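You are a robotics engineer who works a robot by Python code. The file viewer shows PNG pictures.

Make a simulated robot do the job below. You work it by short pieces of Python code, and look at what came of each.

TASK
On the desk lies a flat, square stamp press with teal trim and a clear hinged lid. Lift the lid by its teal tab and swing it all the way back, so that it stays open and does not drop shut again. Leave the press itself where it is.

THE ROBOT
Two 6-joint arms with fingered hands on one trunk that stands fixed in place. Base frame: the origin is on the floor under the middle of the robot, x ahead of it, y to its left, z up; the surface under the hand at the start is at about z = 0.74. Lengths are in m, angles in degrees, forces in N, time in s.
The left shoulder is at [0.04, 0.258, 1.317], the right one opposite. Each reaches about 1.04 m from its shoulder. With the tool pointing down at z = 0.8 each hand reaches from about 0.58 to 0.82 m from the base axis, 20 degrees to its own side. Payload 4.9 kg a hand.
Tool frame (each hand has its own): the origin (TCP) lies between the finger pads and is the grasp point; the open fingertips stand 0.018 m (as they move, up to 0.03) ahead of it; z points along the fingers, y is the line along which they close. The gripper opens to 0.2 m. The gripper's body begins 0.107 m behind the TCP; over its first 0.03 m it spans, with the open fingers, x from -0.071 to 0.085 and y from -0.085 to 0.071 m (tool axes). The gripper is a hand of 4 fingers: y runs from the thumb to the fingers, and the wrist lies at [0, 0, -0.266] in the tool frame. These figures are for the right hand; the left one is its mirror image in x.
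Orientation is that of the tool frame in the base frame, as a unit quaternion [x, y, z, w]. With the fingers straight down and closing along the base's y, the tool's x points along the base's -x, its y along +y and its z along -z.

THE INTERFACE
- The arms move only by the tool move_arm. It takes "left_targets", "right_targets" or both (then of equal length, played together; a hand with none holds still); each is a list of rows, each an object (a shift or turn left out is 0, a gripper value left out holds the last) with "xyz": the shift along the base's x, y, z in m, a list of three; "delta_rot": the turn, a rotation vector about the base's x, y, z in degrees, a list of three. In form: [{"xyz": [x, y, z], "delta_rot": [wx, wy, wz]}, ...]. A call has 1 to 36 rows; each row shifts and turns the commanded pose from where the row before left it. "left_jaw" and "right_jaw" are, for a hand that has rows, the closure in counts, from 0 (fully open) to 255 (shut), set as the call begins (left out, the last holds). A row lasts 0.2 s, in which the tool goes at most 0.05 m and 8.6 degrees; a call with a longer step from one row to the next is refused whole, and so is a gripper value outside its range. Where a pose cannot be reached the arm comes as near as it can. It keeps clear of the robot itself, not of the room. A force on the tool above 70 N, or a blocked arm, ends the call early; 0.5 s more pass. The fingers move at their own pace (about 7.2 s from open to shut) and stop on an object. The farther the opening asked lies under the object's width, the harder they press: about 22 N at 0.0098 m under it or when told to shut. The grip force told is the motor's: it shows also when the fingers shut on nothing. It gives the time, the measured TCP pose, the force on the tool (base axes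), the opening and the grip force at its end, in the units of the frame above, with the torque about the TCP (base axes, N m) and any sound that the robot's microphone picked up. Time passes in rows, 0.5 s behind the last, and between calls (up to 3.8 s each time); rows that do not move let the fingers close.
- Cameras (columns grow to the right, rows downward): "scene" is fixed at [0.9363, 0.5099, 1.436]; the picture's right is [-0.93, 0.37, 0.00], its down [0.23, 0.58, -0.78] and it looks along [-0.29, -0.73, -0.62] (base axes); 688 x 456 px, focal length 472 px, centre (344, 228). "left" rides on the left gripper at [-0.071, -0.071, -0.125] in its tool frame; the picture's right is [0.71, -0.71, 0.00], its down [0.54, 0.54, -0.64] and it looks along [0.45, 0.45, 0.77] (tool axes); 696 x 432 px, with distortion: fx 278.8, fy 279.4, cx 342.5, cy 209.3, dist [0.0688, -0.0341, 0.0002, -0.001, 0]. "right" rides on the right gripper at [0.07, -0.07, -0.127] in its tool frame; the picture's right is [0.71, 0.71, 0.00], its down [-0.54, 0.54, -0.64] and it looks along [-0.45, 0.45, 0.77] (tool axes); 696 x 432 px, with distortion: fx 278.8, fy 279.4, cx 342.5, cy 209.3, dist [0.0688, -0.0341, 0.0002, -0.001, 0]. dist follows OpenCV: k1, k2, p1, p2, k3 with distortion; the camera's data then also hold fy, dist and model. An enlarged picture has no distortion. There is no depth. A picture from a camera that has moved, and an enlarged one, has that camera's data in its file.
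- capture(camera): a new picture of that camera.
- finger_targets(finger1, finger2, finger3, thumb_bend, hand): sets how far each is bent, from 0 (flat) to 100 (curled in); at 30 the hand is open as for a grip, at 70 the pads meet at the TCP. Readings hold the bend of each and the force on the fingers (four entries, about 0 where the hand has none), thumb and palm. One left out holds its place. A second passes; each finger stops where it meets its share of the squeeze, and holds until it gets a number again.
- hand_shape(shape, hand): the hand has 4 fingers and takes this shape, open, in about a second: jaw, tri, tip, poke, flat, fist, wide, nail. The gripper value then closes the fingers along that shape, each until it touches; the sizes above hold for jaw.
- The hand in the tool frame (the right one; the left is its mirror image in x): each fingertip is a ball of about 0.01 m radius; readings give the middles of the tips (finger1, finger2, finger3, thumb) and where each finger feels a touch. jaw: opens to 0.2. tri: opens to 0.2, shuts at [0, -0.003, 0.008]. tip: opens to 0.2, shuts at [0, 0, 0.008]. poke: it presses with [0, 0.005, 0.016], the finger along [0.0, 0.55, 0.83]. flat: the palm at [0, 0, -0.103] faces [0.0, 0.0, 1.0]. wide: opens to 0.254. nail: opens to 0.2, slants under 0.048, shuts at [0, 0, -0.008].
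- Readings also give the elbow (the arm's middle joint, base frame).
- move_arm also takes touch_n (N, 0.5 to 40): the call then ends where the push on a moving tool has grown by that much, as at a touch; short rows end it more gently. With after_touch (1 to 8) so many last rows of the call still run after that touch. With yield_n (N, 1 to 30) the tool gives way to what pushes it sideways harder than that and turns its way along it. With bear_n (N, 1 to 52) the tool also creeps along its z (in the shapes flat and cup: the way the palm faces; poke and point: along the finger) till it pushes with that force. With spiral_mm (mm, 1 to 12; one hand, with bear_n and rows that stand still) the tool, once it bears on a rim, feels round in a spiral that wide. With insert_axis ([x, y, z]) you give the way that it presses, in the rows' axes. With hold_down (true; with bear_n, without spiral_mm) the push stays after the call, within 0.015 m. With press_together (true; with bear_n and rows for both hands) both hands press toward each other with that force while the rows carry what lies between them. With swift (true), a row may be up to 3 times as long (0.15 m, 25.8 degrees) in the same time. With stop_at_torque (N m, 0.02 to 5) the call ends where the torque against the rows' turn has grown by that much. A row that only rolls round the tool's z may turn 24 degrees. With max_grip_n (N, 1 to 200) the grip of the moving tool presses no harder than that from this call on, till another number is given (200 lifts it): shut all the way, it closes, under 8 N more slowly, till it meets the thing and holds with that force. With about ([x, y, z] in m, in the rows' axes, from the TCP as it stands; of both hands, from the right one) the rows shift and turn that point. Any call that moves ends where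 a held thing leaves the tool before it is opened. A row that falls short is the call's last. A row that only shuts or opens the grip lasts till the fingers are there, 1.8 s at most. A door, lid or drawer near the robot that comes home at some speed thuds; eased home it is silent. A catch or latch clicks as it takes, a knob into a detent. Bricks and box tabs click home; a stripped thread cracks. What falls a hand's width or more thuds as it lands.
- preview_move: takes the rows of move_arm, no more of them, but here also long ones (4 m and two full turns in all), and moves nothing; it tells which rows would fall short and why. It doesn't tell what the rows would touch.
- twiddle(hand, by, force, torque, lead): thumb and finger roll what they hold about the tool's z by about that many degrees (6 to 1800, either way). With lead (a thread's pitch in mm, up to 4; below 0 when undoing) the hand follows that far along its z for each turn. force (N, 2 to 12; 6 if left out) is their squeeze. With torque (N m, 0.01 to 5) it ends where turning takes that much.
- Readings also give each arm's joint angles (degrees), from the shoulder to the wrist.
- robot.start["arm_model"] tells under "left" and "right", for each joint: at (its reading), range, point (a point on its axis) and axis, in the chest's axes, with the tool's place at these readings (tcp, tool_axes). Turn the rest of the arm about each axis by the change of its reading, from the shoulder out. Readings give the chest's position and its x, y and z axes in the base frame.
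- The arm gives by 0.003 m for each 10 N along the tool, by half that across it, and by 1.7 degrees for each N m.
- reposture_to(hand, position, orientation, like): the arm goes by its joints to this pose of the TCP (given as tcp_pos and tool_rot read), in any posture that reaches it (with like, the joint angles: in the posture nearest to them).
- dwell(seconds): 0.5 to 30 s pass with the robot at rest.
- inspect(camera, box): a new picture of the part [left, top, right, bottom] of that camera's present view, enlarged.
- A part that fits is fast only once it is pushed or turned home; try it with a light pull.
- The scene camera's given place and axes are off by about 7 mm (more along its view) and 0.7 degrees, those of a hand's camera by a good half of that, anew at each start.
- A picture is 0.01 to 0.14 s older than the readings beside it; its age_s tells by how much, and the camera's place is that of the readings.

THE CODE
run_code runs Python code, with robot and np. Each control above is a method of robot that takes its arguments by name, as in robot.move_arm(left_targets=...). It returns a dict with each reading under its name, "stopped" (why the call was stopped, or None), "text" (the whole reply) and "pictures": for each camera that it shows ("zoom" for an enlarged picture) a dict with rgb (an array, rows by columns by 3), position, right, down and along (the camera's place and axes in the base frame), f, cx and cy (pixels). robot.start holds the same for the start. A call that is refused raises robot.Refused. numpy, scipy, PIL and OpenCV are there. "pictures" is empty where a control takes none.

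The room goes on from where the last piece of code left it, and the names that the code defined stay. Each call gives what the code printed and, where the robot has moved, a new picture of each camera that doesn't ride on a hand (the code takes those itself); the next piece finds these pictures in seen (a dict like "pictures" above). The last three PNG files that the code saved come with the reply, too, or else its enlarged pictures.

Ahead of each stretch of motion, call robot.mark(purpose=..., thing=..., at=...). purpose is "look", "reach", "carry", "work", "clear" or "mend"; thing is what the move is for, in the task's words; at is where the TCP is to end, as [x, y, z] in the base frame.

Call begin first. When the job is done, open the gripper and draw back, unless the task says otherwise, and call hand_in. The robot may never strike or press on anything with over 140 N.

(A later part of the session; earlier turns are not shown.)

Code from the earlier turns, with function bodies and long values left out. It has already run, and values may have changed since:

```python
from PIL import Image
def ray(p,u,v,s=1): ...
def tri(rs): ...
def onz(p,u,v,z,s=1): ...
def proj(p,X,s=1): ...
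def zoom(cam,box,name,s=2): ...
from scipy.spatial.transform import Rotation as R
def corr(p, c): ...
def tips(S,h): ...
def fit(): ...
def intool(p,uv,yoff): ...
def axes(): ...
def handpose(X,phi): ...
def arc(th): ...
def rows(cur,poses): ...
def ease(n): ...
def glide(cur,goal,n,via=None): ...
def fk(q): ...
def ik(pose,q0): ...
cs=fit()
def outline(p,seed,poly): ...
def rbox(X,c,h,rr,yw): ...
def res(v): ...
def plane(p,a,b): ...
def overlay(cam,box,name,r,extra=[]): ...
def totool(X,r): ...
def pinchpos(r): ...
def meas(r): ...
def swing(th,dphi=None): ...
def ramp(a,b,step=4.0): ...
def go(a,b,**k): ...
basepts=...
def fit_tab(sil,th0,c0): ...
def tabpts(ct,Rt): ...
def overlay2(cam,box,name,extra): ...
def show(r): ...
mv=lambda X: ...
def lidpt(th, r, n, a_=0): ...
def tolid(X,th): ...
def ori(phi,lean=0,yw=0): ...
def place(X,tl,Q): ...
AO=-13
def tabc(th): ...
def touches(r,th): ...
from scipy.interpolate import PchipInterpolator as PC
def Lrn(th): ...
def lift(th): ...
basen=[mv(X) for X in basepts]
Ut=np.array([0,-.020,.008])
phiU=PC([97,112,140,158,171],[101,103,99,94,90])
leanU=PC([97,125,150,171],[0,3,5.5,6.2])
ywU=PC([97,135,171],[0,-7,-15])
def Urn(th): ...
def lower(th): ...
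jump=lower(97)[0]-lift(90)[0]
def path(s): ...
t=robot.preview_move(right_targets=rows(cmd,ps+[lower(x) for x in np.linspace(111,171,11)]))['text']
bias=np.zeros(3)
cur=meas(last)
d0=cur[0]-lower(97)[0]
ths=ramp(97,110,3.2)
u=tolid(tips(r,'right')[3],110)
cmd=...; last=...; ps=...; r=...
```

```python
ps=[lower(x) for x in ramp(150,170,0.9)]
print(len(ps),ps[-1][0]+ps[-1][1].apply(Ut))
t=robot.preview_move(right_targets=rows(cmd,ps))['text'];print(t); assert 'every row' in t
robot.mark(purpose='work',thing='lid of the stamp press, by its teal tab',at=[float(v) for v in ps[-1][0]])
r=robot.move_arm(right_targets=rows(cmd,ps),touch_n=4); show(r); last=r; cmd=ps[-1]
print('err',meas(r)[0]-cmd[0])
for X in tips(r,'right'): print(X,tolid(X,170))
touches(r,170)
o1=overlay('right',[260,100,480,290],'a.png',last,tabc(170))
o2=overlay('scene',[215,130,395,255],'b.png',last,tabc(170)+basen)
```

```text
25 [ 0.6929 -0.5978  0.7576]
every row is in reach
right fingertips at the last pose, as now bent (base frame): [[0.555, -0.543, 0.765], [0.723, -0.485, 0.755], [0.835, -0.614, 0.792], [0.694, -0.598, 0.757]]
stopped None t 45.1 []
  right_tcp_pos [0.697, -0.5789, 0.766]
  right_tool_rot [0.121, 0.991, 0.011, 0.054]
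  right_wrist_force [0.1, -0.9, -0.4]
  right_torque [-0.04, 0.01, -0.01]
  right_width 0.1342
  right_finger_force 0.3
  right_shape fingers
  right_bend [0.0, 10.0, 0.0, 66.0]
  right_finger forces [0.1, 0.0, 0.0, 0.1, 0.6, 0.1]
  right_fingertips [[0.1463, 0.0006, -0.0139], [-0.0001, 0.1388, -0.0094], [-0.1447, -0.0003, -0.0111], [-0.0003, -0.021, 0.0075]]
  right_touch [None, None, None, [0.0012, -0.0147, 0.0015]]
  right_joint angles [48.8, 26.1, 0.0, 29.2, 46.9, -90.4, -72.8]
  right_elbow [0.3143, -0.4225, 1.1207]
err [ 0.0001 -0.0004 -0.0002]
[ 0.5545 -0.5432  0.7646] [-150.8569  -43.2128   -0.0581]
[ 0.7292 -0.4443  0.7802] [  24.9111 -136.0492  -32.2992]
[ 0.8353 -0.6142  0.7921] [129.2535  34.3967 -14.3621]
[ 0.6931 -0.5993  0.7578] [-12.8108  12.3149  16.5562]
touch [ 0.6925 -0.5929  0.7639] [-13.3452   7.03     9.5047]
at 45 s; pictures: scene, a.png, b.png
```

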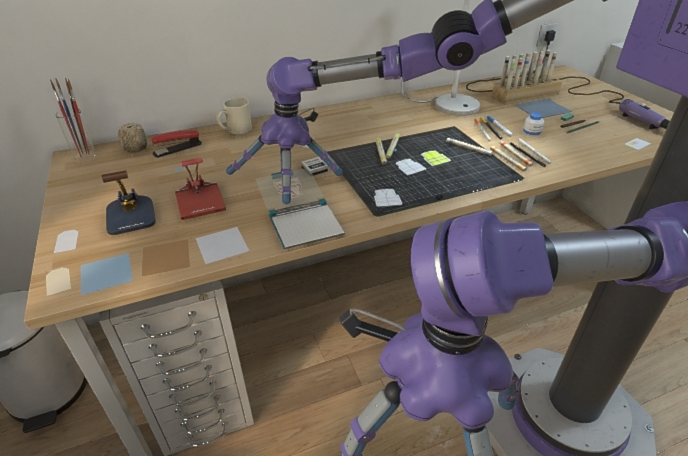

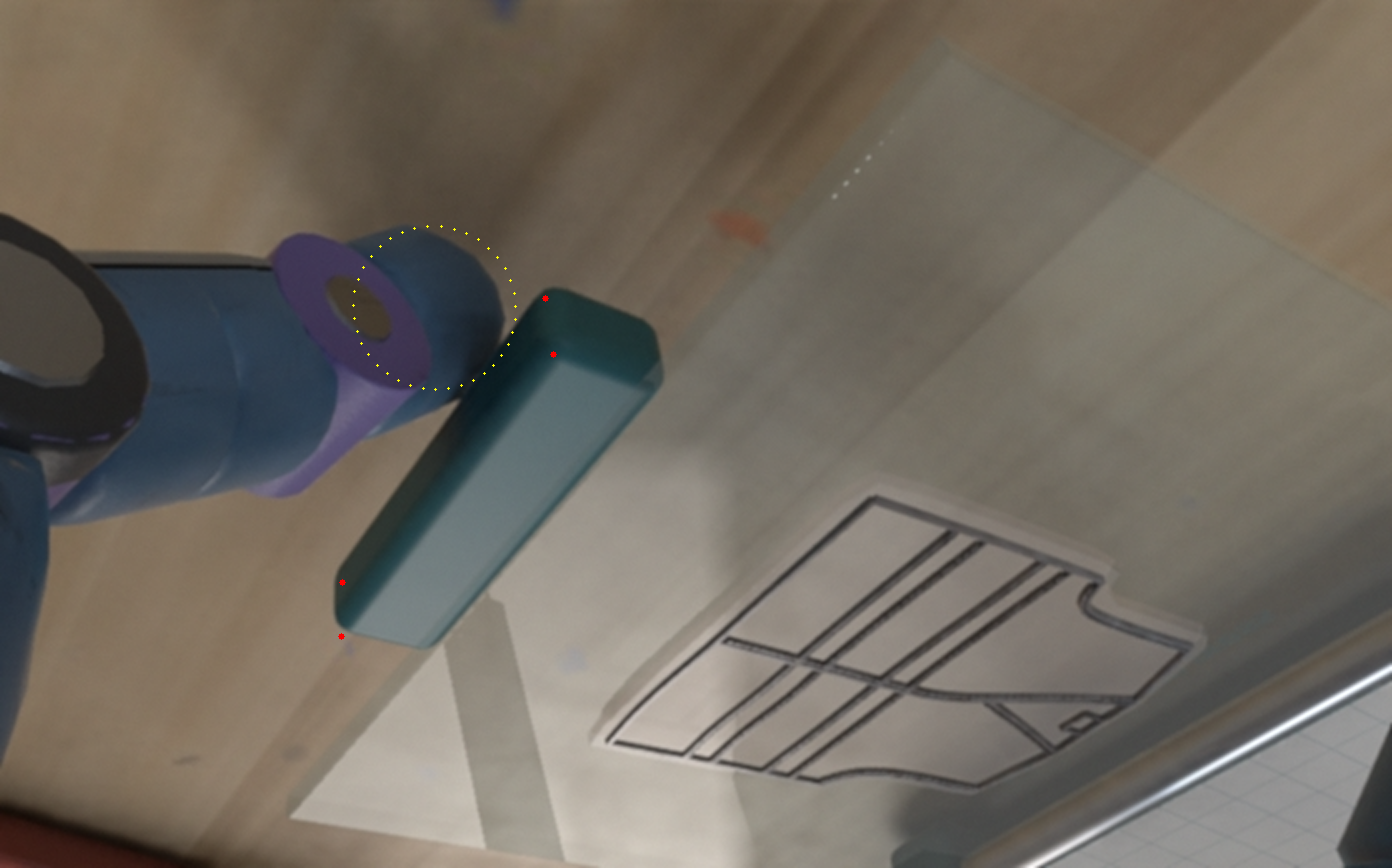

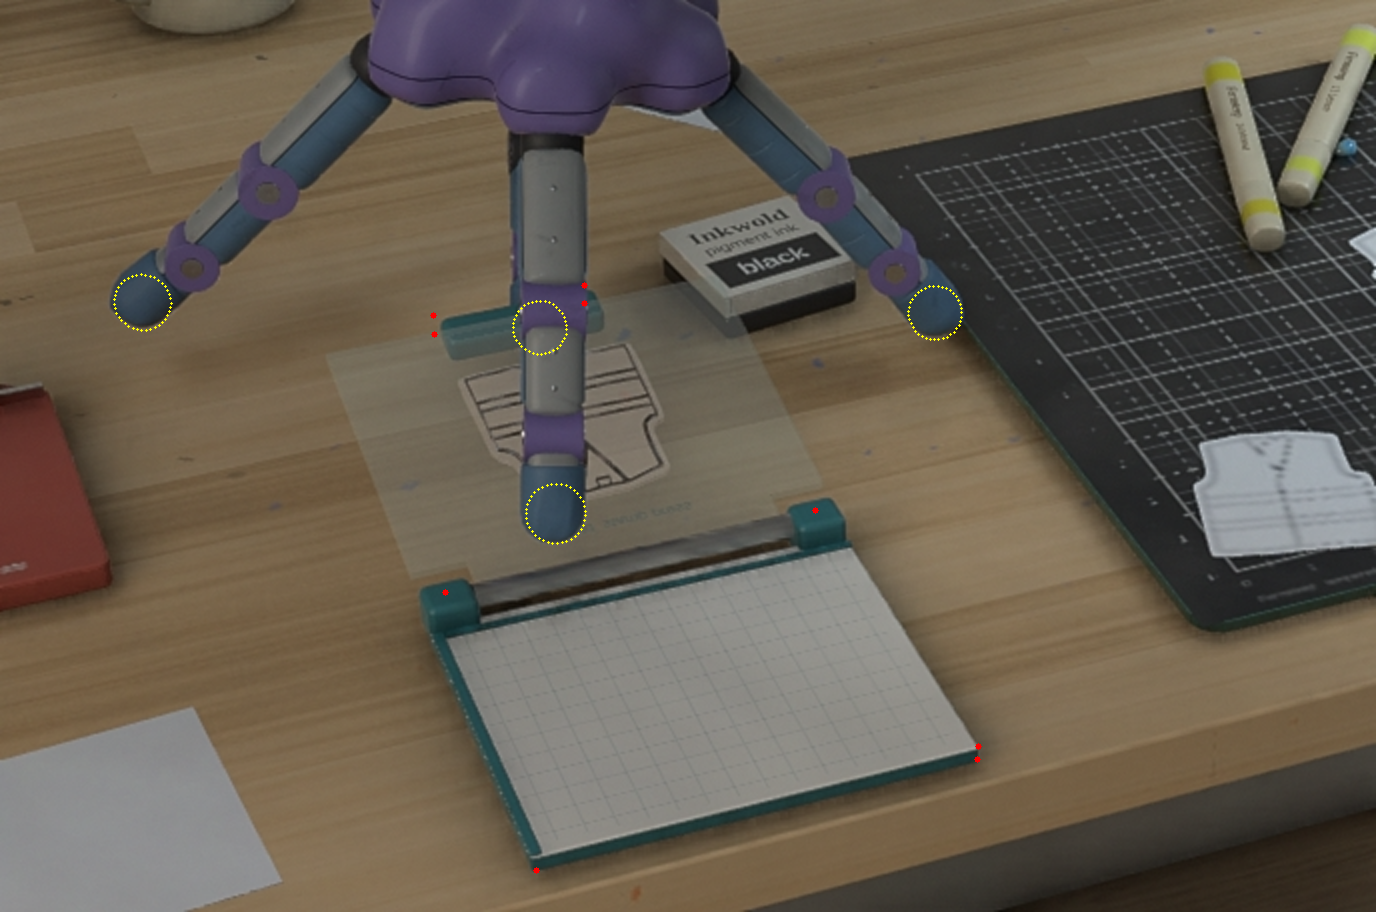

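```python
Xa=cmd[0]+cmd[1].apply(Ut)
ps=[]
for s in np.arange(1,15)/14:
    X=Xa+np.array([0,-0.013*s**1.4,-0.0022*min(1,s*4)])
    ps.append(place(X,Ut,ori(float(phiU(170))-1.8*s,float(leanU(170)),float(ywU(170)))))
t=robot.preview_move(right_targets=rows(cmd,ps))['text'];print(t); assert 'every row' in t
robot.mark(purpose='work',thing='lid of the stamp press, by its teal tab',at=[float(v) for v in ps[-1][0]])
r=robot.move_arm(right_targets=rows(cmd,ps),touch_n=5); show(r); last=r; cmd=ps[-1] if r['stopped'] is None else meas(r)
for X in tips(r,'right'): print(X,tolid(X,180))
touches(r,180)
o1=overlay('right',[260,100,480,290],'a.png',last,tabc(180))
o2=overlay('scene',[215,130,395,255],'b.png',last,tabc(180)+basen)
```

```text
every row is in reach
right fingertips at the last pose, as now bent (base frame): [[0.555, -0.556, 0.761], [0.73, -0.456, 0.773], [0.835, -0.626, 0.79], [0.693, -0.612, 0.756]]
stopped None t 48.3 []
  right_tcp_pos [0.6966, -0.5925, 0.7635]
  right_tool_rot [0.124, 0.991, -0.005, 0.053]
  right_wrist_force [0.7, 1.0, -0.4]
  right_torque [0.03, 0.0, 0.02]
  right_width 0.1343
  right_finger_force 0.1
  right_shape fingers
  right_bend [0.0, 10.0, 0.0, 66.0]
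  right_finger forces [0.0, 0.1, 0.0, 0.0, 0.0, 0.0]
  right_fingertips [[0.1463, 0.0006, -0.0139], [0.0004, 0.1388, -0.0096], [-0.144, 0.0, -0.0124], [0.0008, -0.0203, 0.0079]]
  right_joint angles [50.6, 26.0, 0.0, 25.7, 43.3, -87.6, -74.0]
  right_elbow [0.3202, -0.4216, 1.1244]
[ 0.5543 -0.5557  0.7618] [-151.1207  -31.0512  -14.2781]
[ 0.7294 -0.4577  0.7735] [  24.9698 -127.282   -25.9518]
[ 0.8341 -0.6275  0.7911] [127.8624  43.6718 -43.6305]
[ 0.6917 -0.6122  0.7555] [-14.3953  26.819   -7.9941]
at 48 s; pictures: scene, a.png, b.png
```

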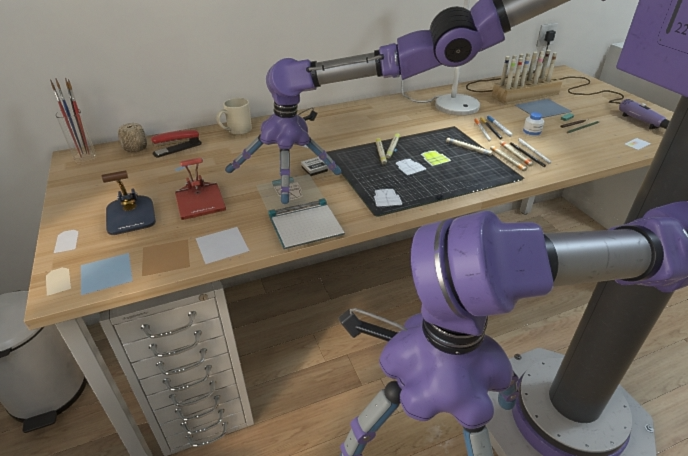

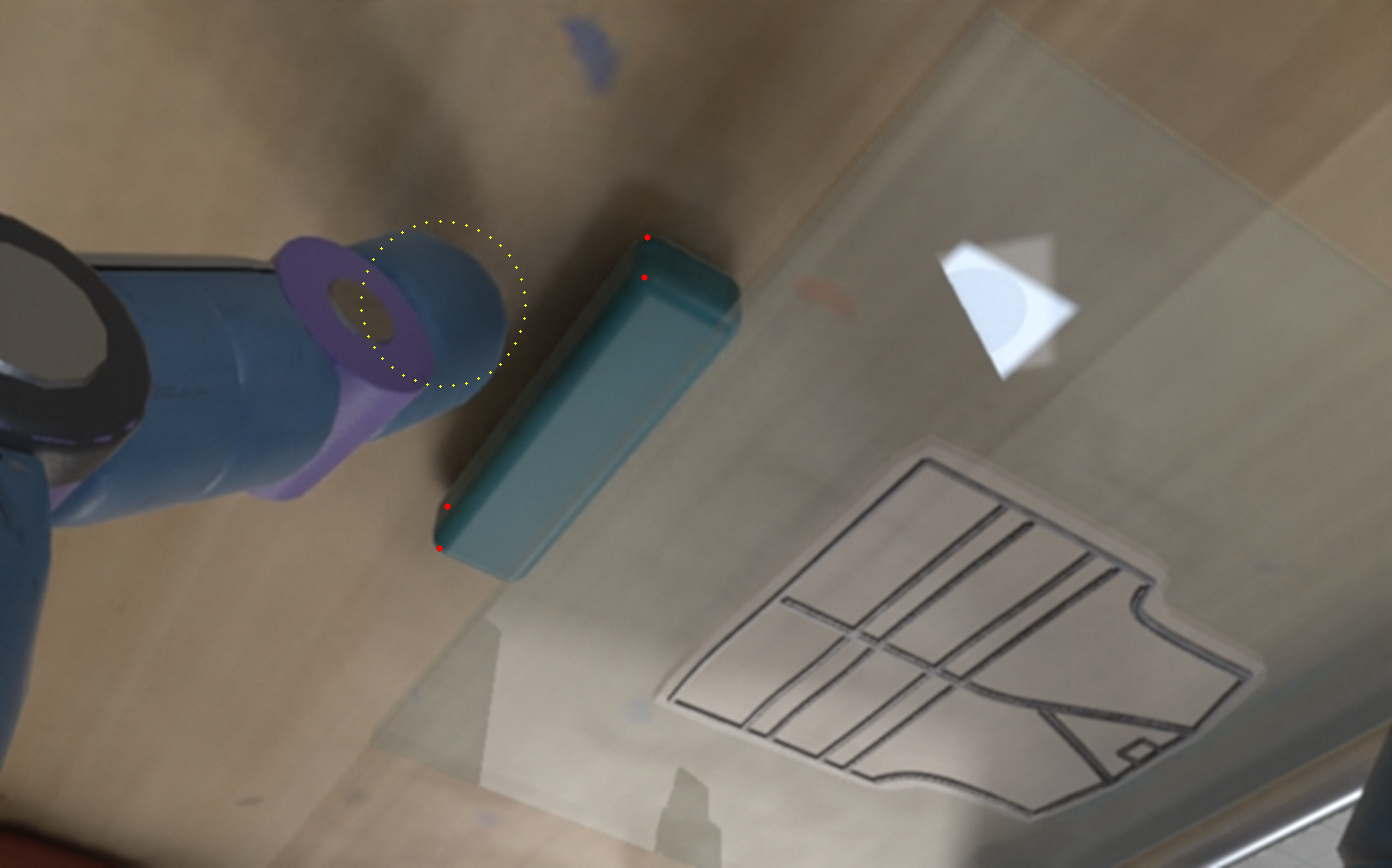

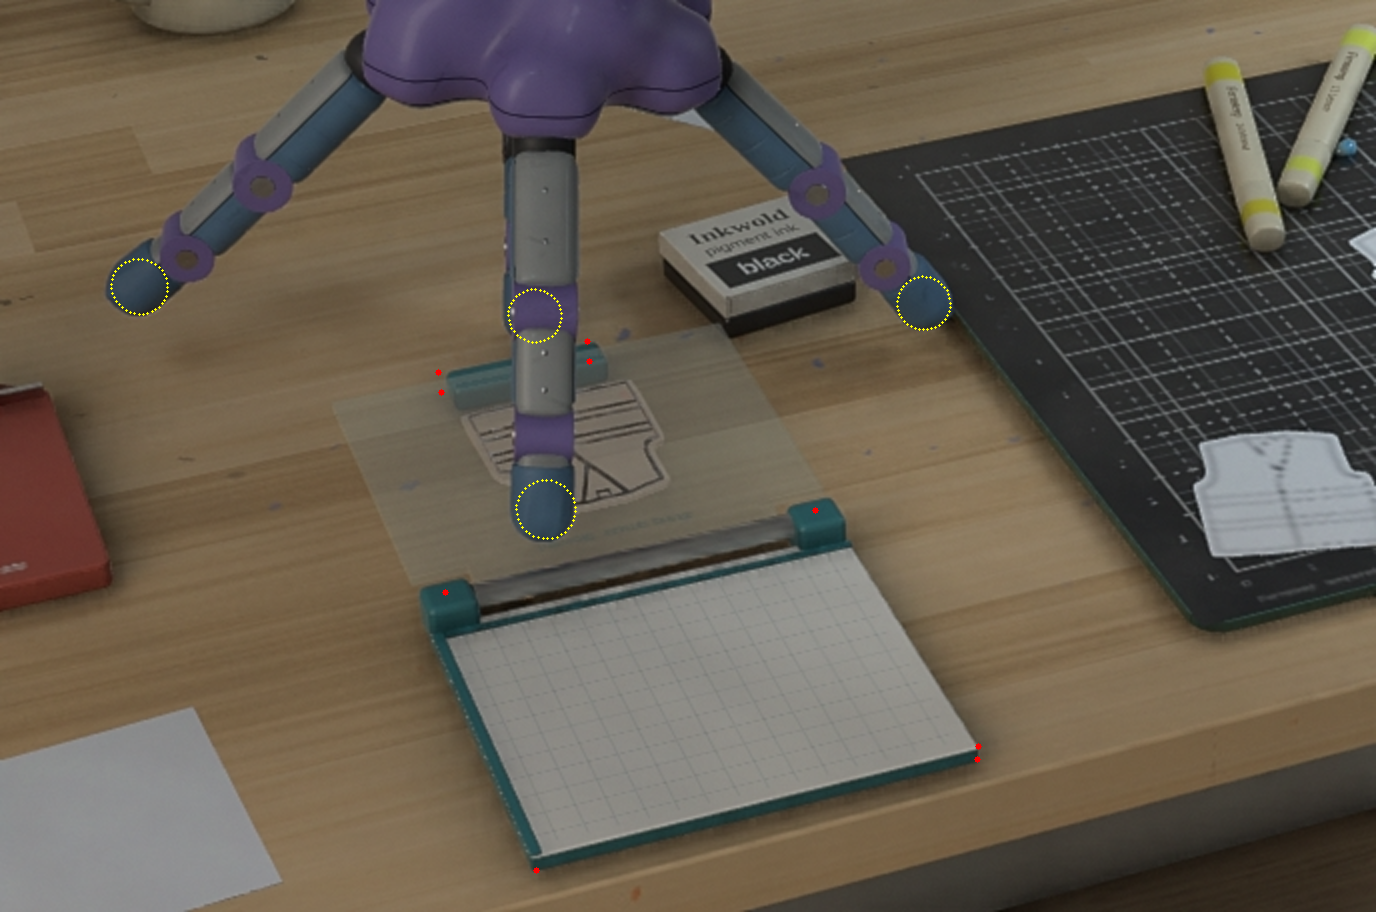

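```python
goal=(np.array([0.60,-0.565,0.98]),ori(90,0,-20))
p,q=cmd; via=p+np.array([0,0,0.13]); rv=(goal[1]*q.inv()).as_rotvec()
w=np.array([.45,.8,1,1,1,1,1,1,1,1,.9,.8,.65,.5,.35,.2]); ss=np.cumsum(w)/w.sum()
ps=[((1-s)**2*p+2*s*(1-s)*via+s*s*goal[0],R.from_rotvec(rv*s*s)*q) for s in ss]
t=robot.preview_move(right_targets=rows(cmd,ps))['text'];print(t); assert 'every row' in t
robot.mark(purpose='clear',thing='stamp press',at=[float(v) for v in goal[0]])
r=robot.move_arm(right_targets=rows(cmd,ps),right_jaw=0); show(r); last=r; cmd=goal
o2=overlay('scene',[235,150,385,260],'b.png',last,tabc(180)+basepts)
p=robot.capture(camera='right')['pictures']['right']; Image.fromarray(p['rgb']).resize((1392,864),Image.LANCZOS).save('a.png')
```

```text
every row is in reach
right fingertips at the last pose, as now bent (base frame): [[0.463, -0.517, 0.994], [0.647, -0.434, 0.99], [0.736, -0.613, 0.992], [0.594, -0.584, 0.972]]
stopped None t 52.0 []
  right_tcp_pos [0.6018, -0.5658, 0.98]
  right_tool_rot [0.167, 0.986, -0.001, 0.001]
  right_wrist_force [0.2, 0.6, 0.2]
  right_torque [-0.01, -0.03, 0.03]
  right_width 0.1997
  right_finger_force 0.0
  right_shape tip
  right_bend [0.0, 30.0, 0.0, 30.0]
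  right_finger forces [0.1, 0.1, 0.1, 0.1, 0.0, 0.0]
  right_fingertips [[0.1463, 0.0006, -0.0132], [0.0004, 0.1099, 0.008], [-0.1444, 0.0002, -0.0128], [0.0001, -0.1098, 0.0081]]
  right_joint angles [35.7, 38.6, 0.0, 77.3, 99.8, -154.7, -13.7]
  right_elbow [0.2358, -0.4894, 1.0999]
at 52 s; pictures: scene, b.png, a.png
```

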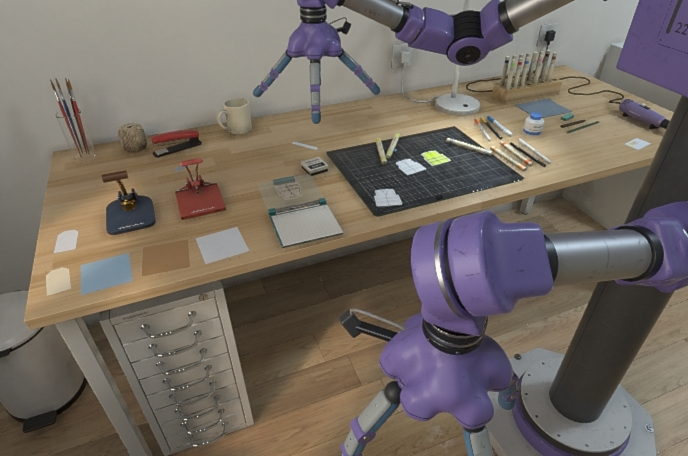

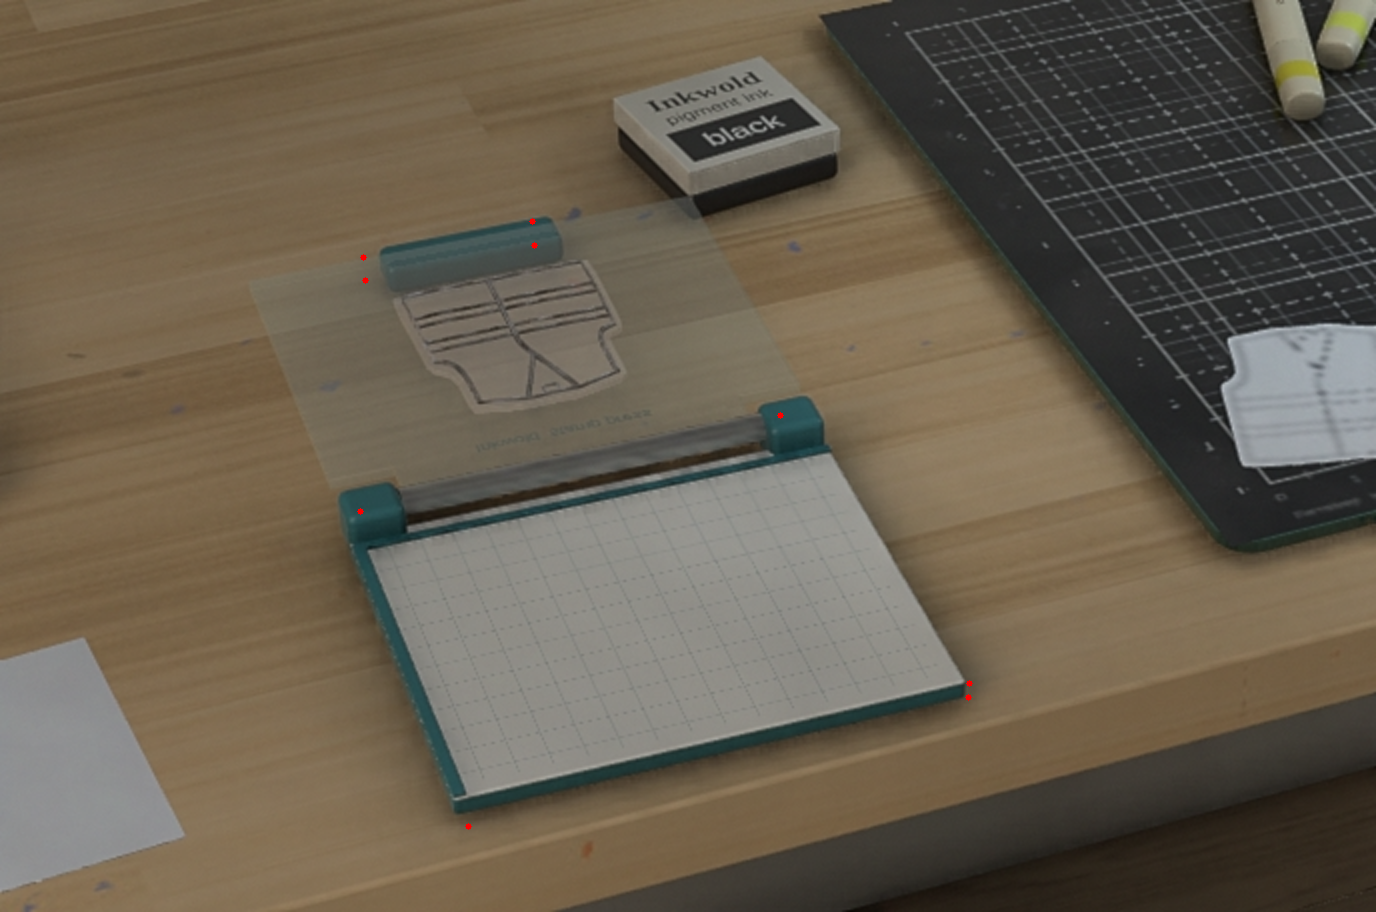

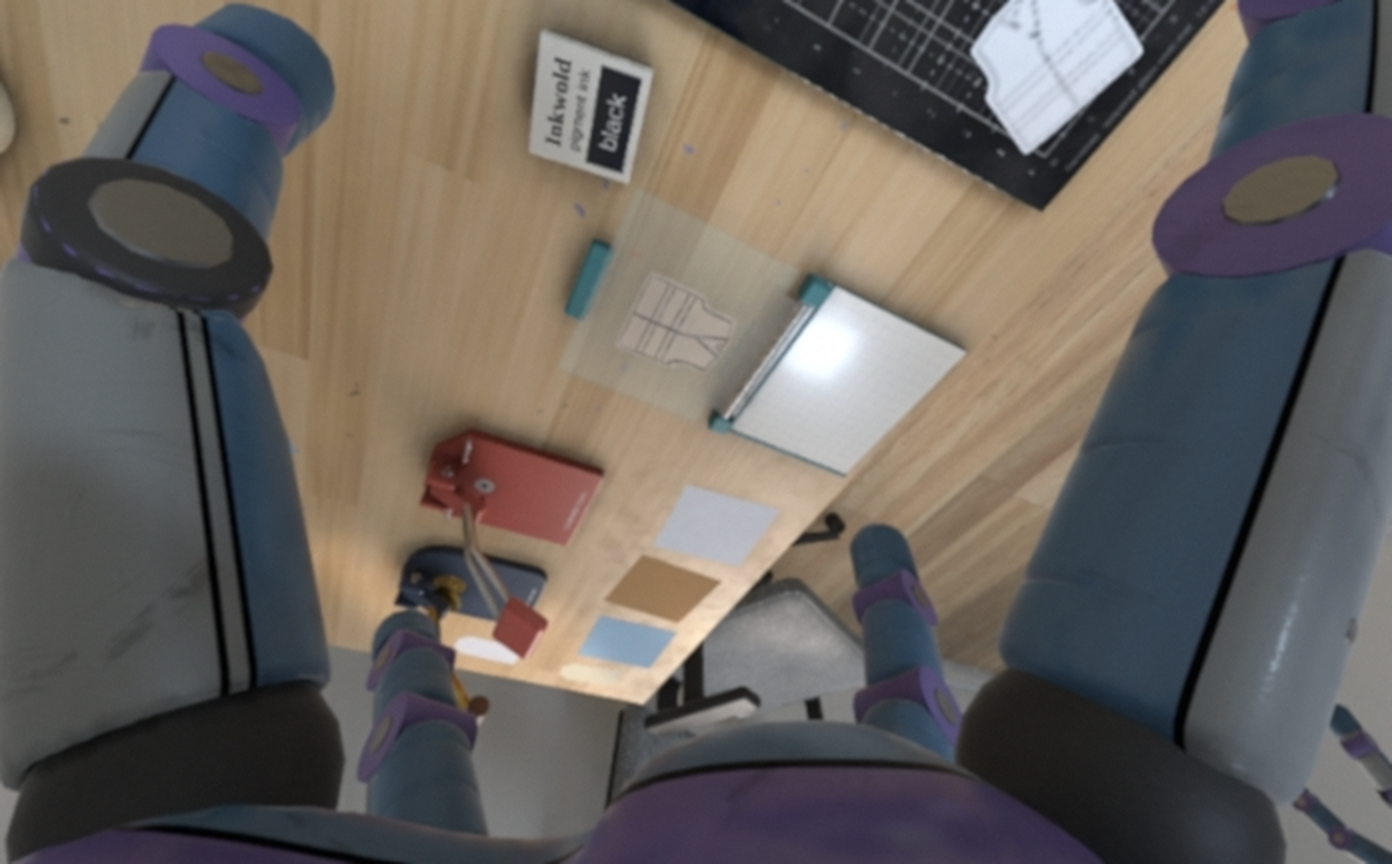

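```python
zf=overlay('scene',[250,180,360,260],'a.png',last,basepts)
oc=corr(o2,cs['s'])
now=np.array([onz(oc,*uv,z,2) for uv,z in (((965,683),.7487),((964,697),.7436),((457,813),.7436),((370,499),.759),((788,412),.759))])
A=np.array(basepts); print(now-A)
a_=(A-A.mean(0))[:,:2];b_=(now-now.mean(0))[:,:2]
print('turn',np.degrees(np.arctan2((a_[:,0]*b_[:,1]-a_[:,1]*b_[:,0]).sum(),(a_*b_).sum())),'shift',(now-A)[1:].mean(0))
```

```text
[[ 0.0011 -0.0008  0.    ]
 [ 0.0012 -0.0007  0.    ]
 [ 0.0013 -0.0069  0.    ]
 [-0.0042 -0.0055  0.    ]
 [-0.0029 -0.0012  0.    ]]
turn -2.1056825956613983 shift [-0.0012 -0.0036  0.    ]
at 52 s; pictures: a.png
```

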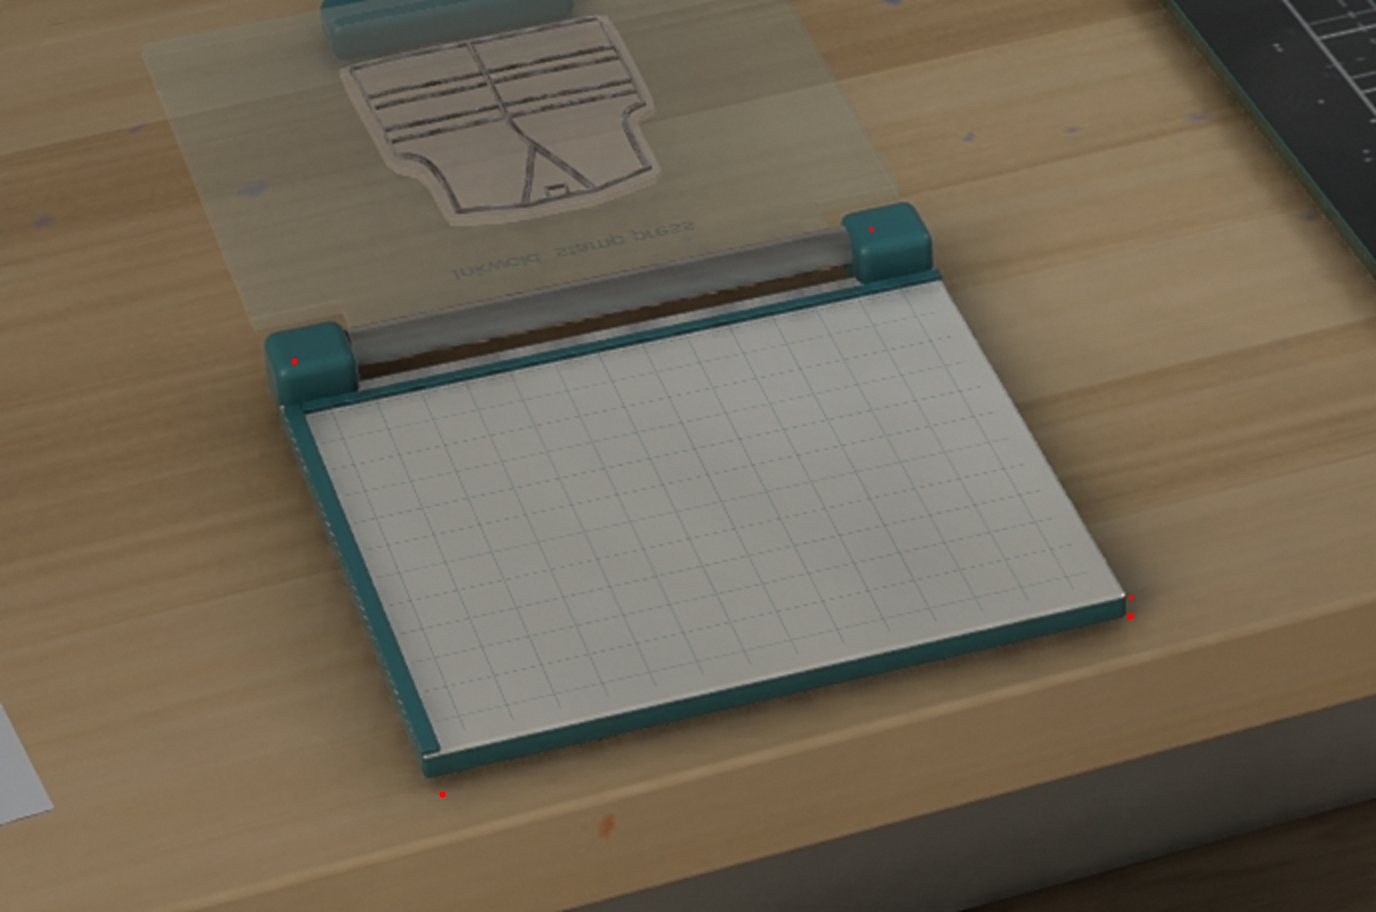

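Request:
hand_in()

```text
Handed in.
```

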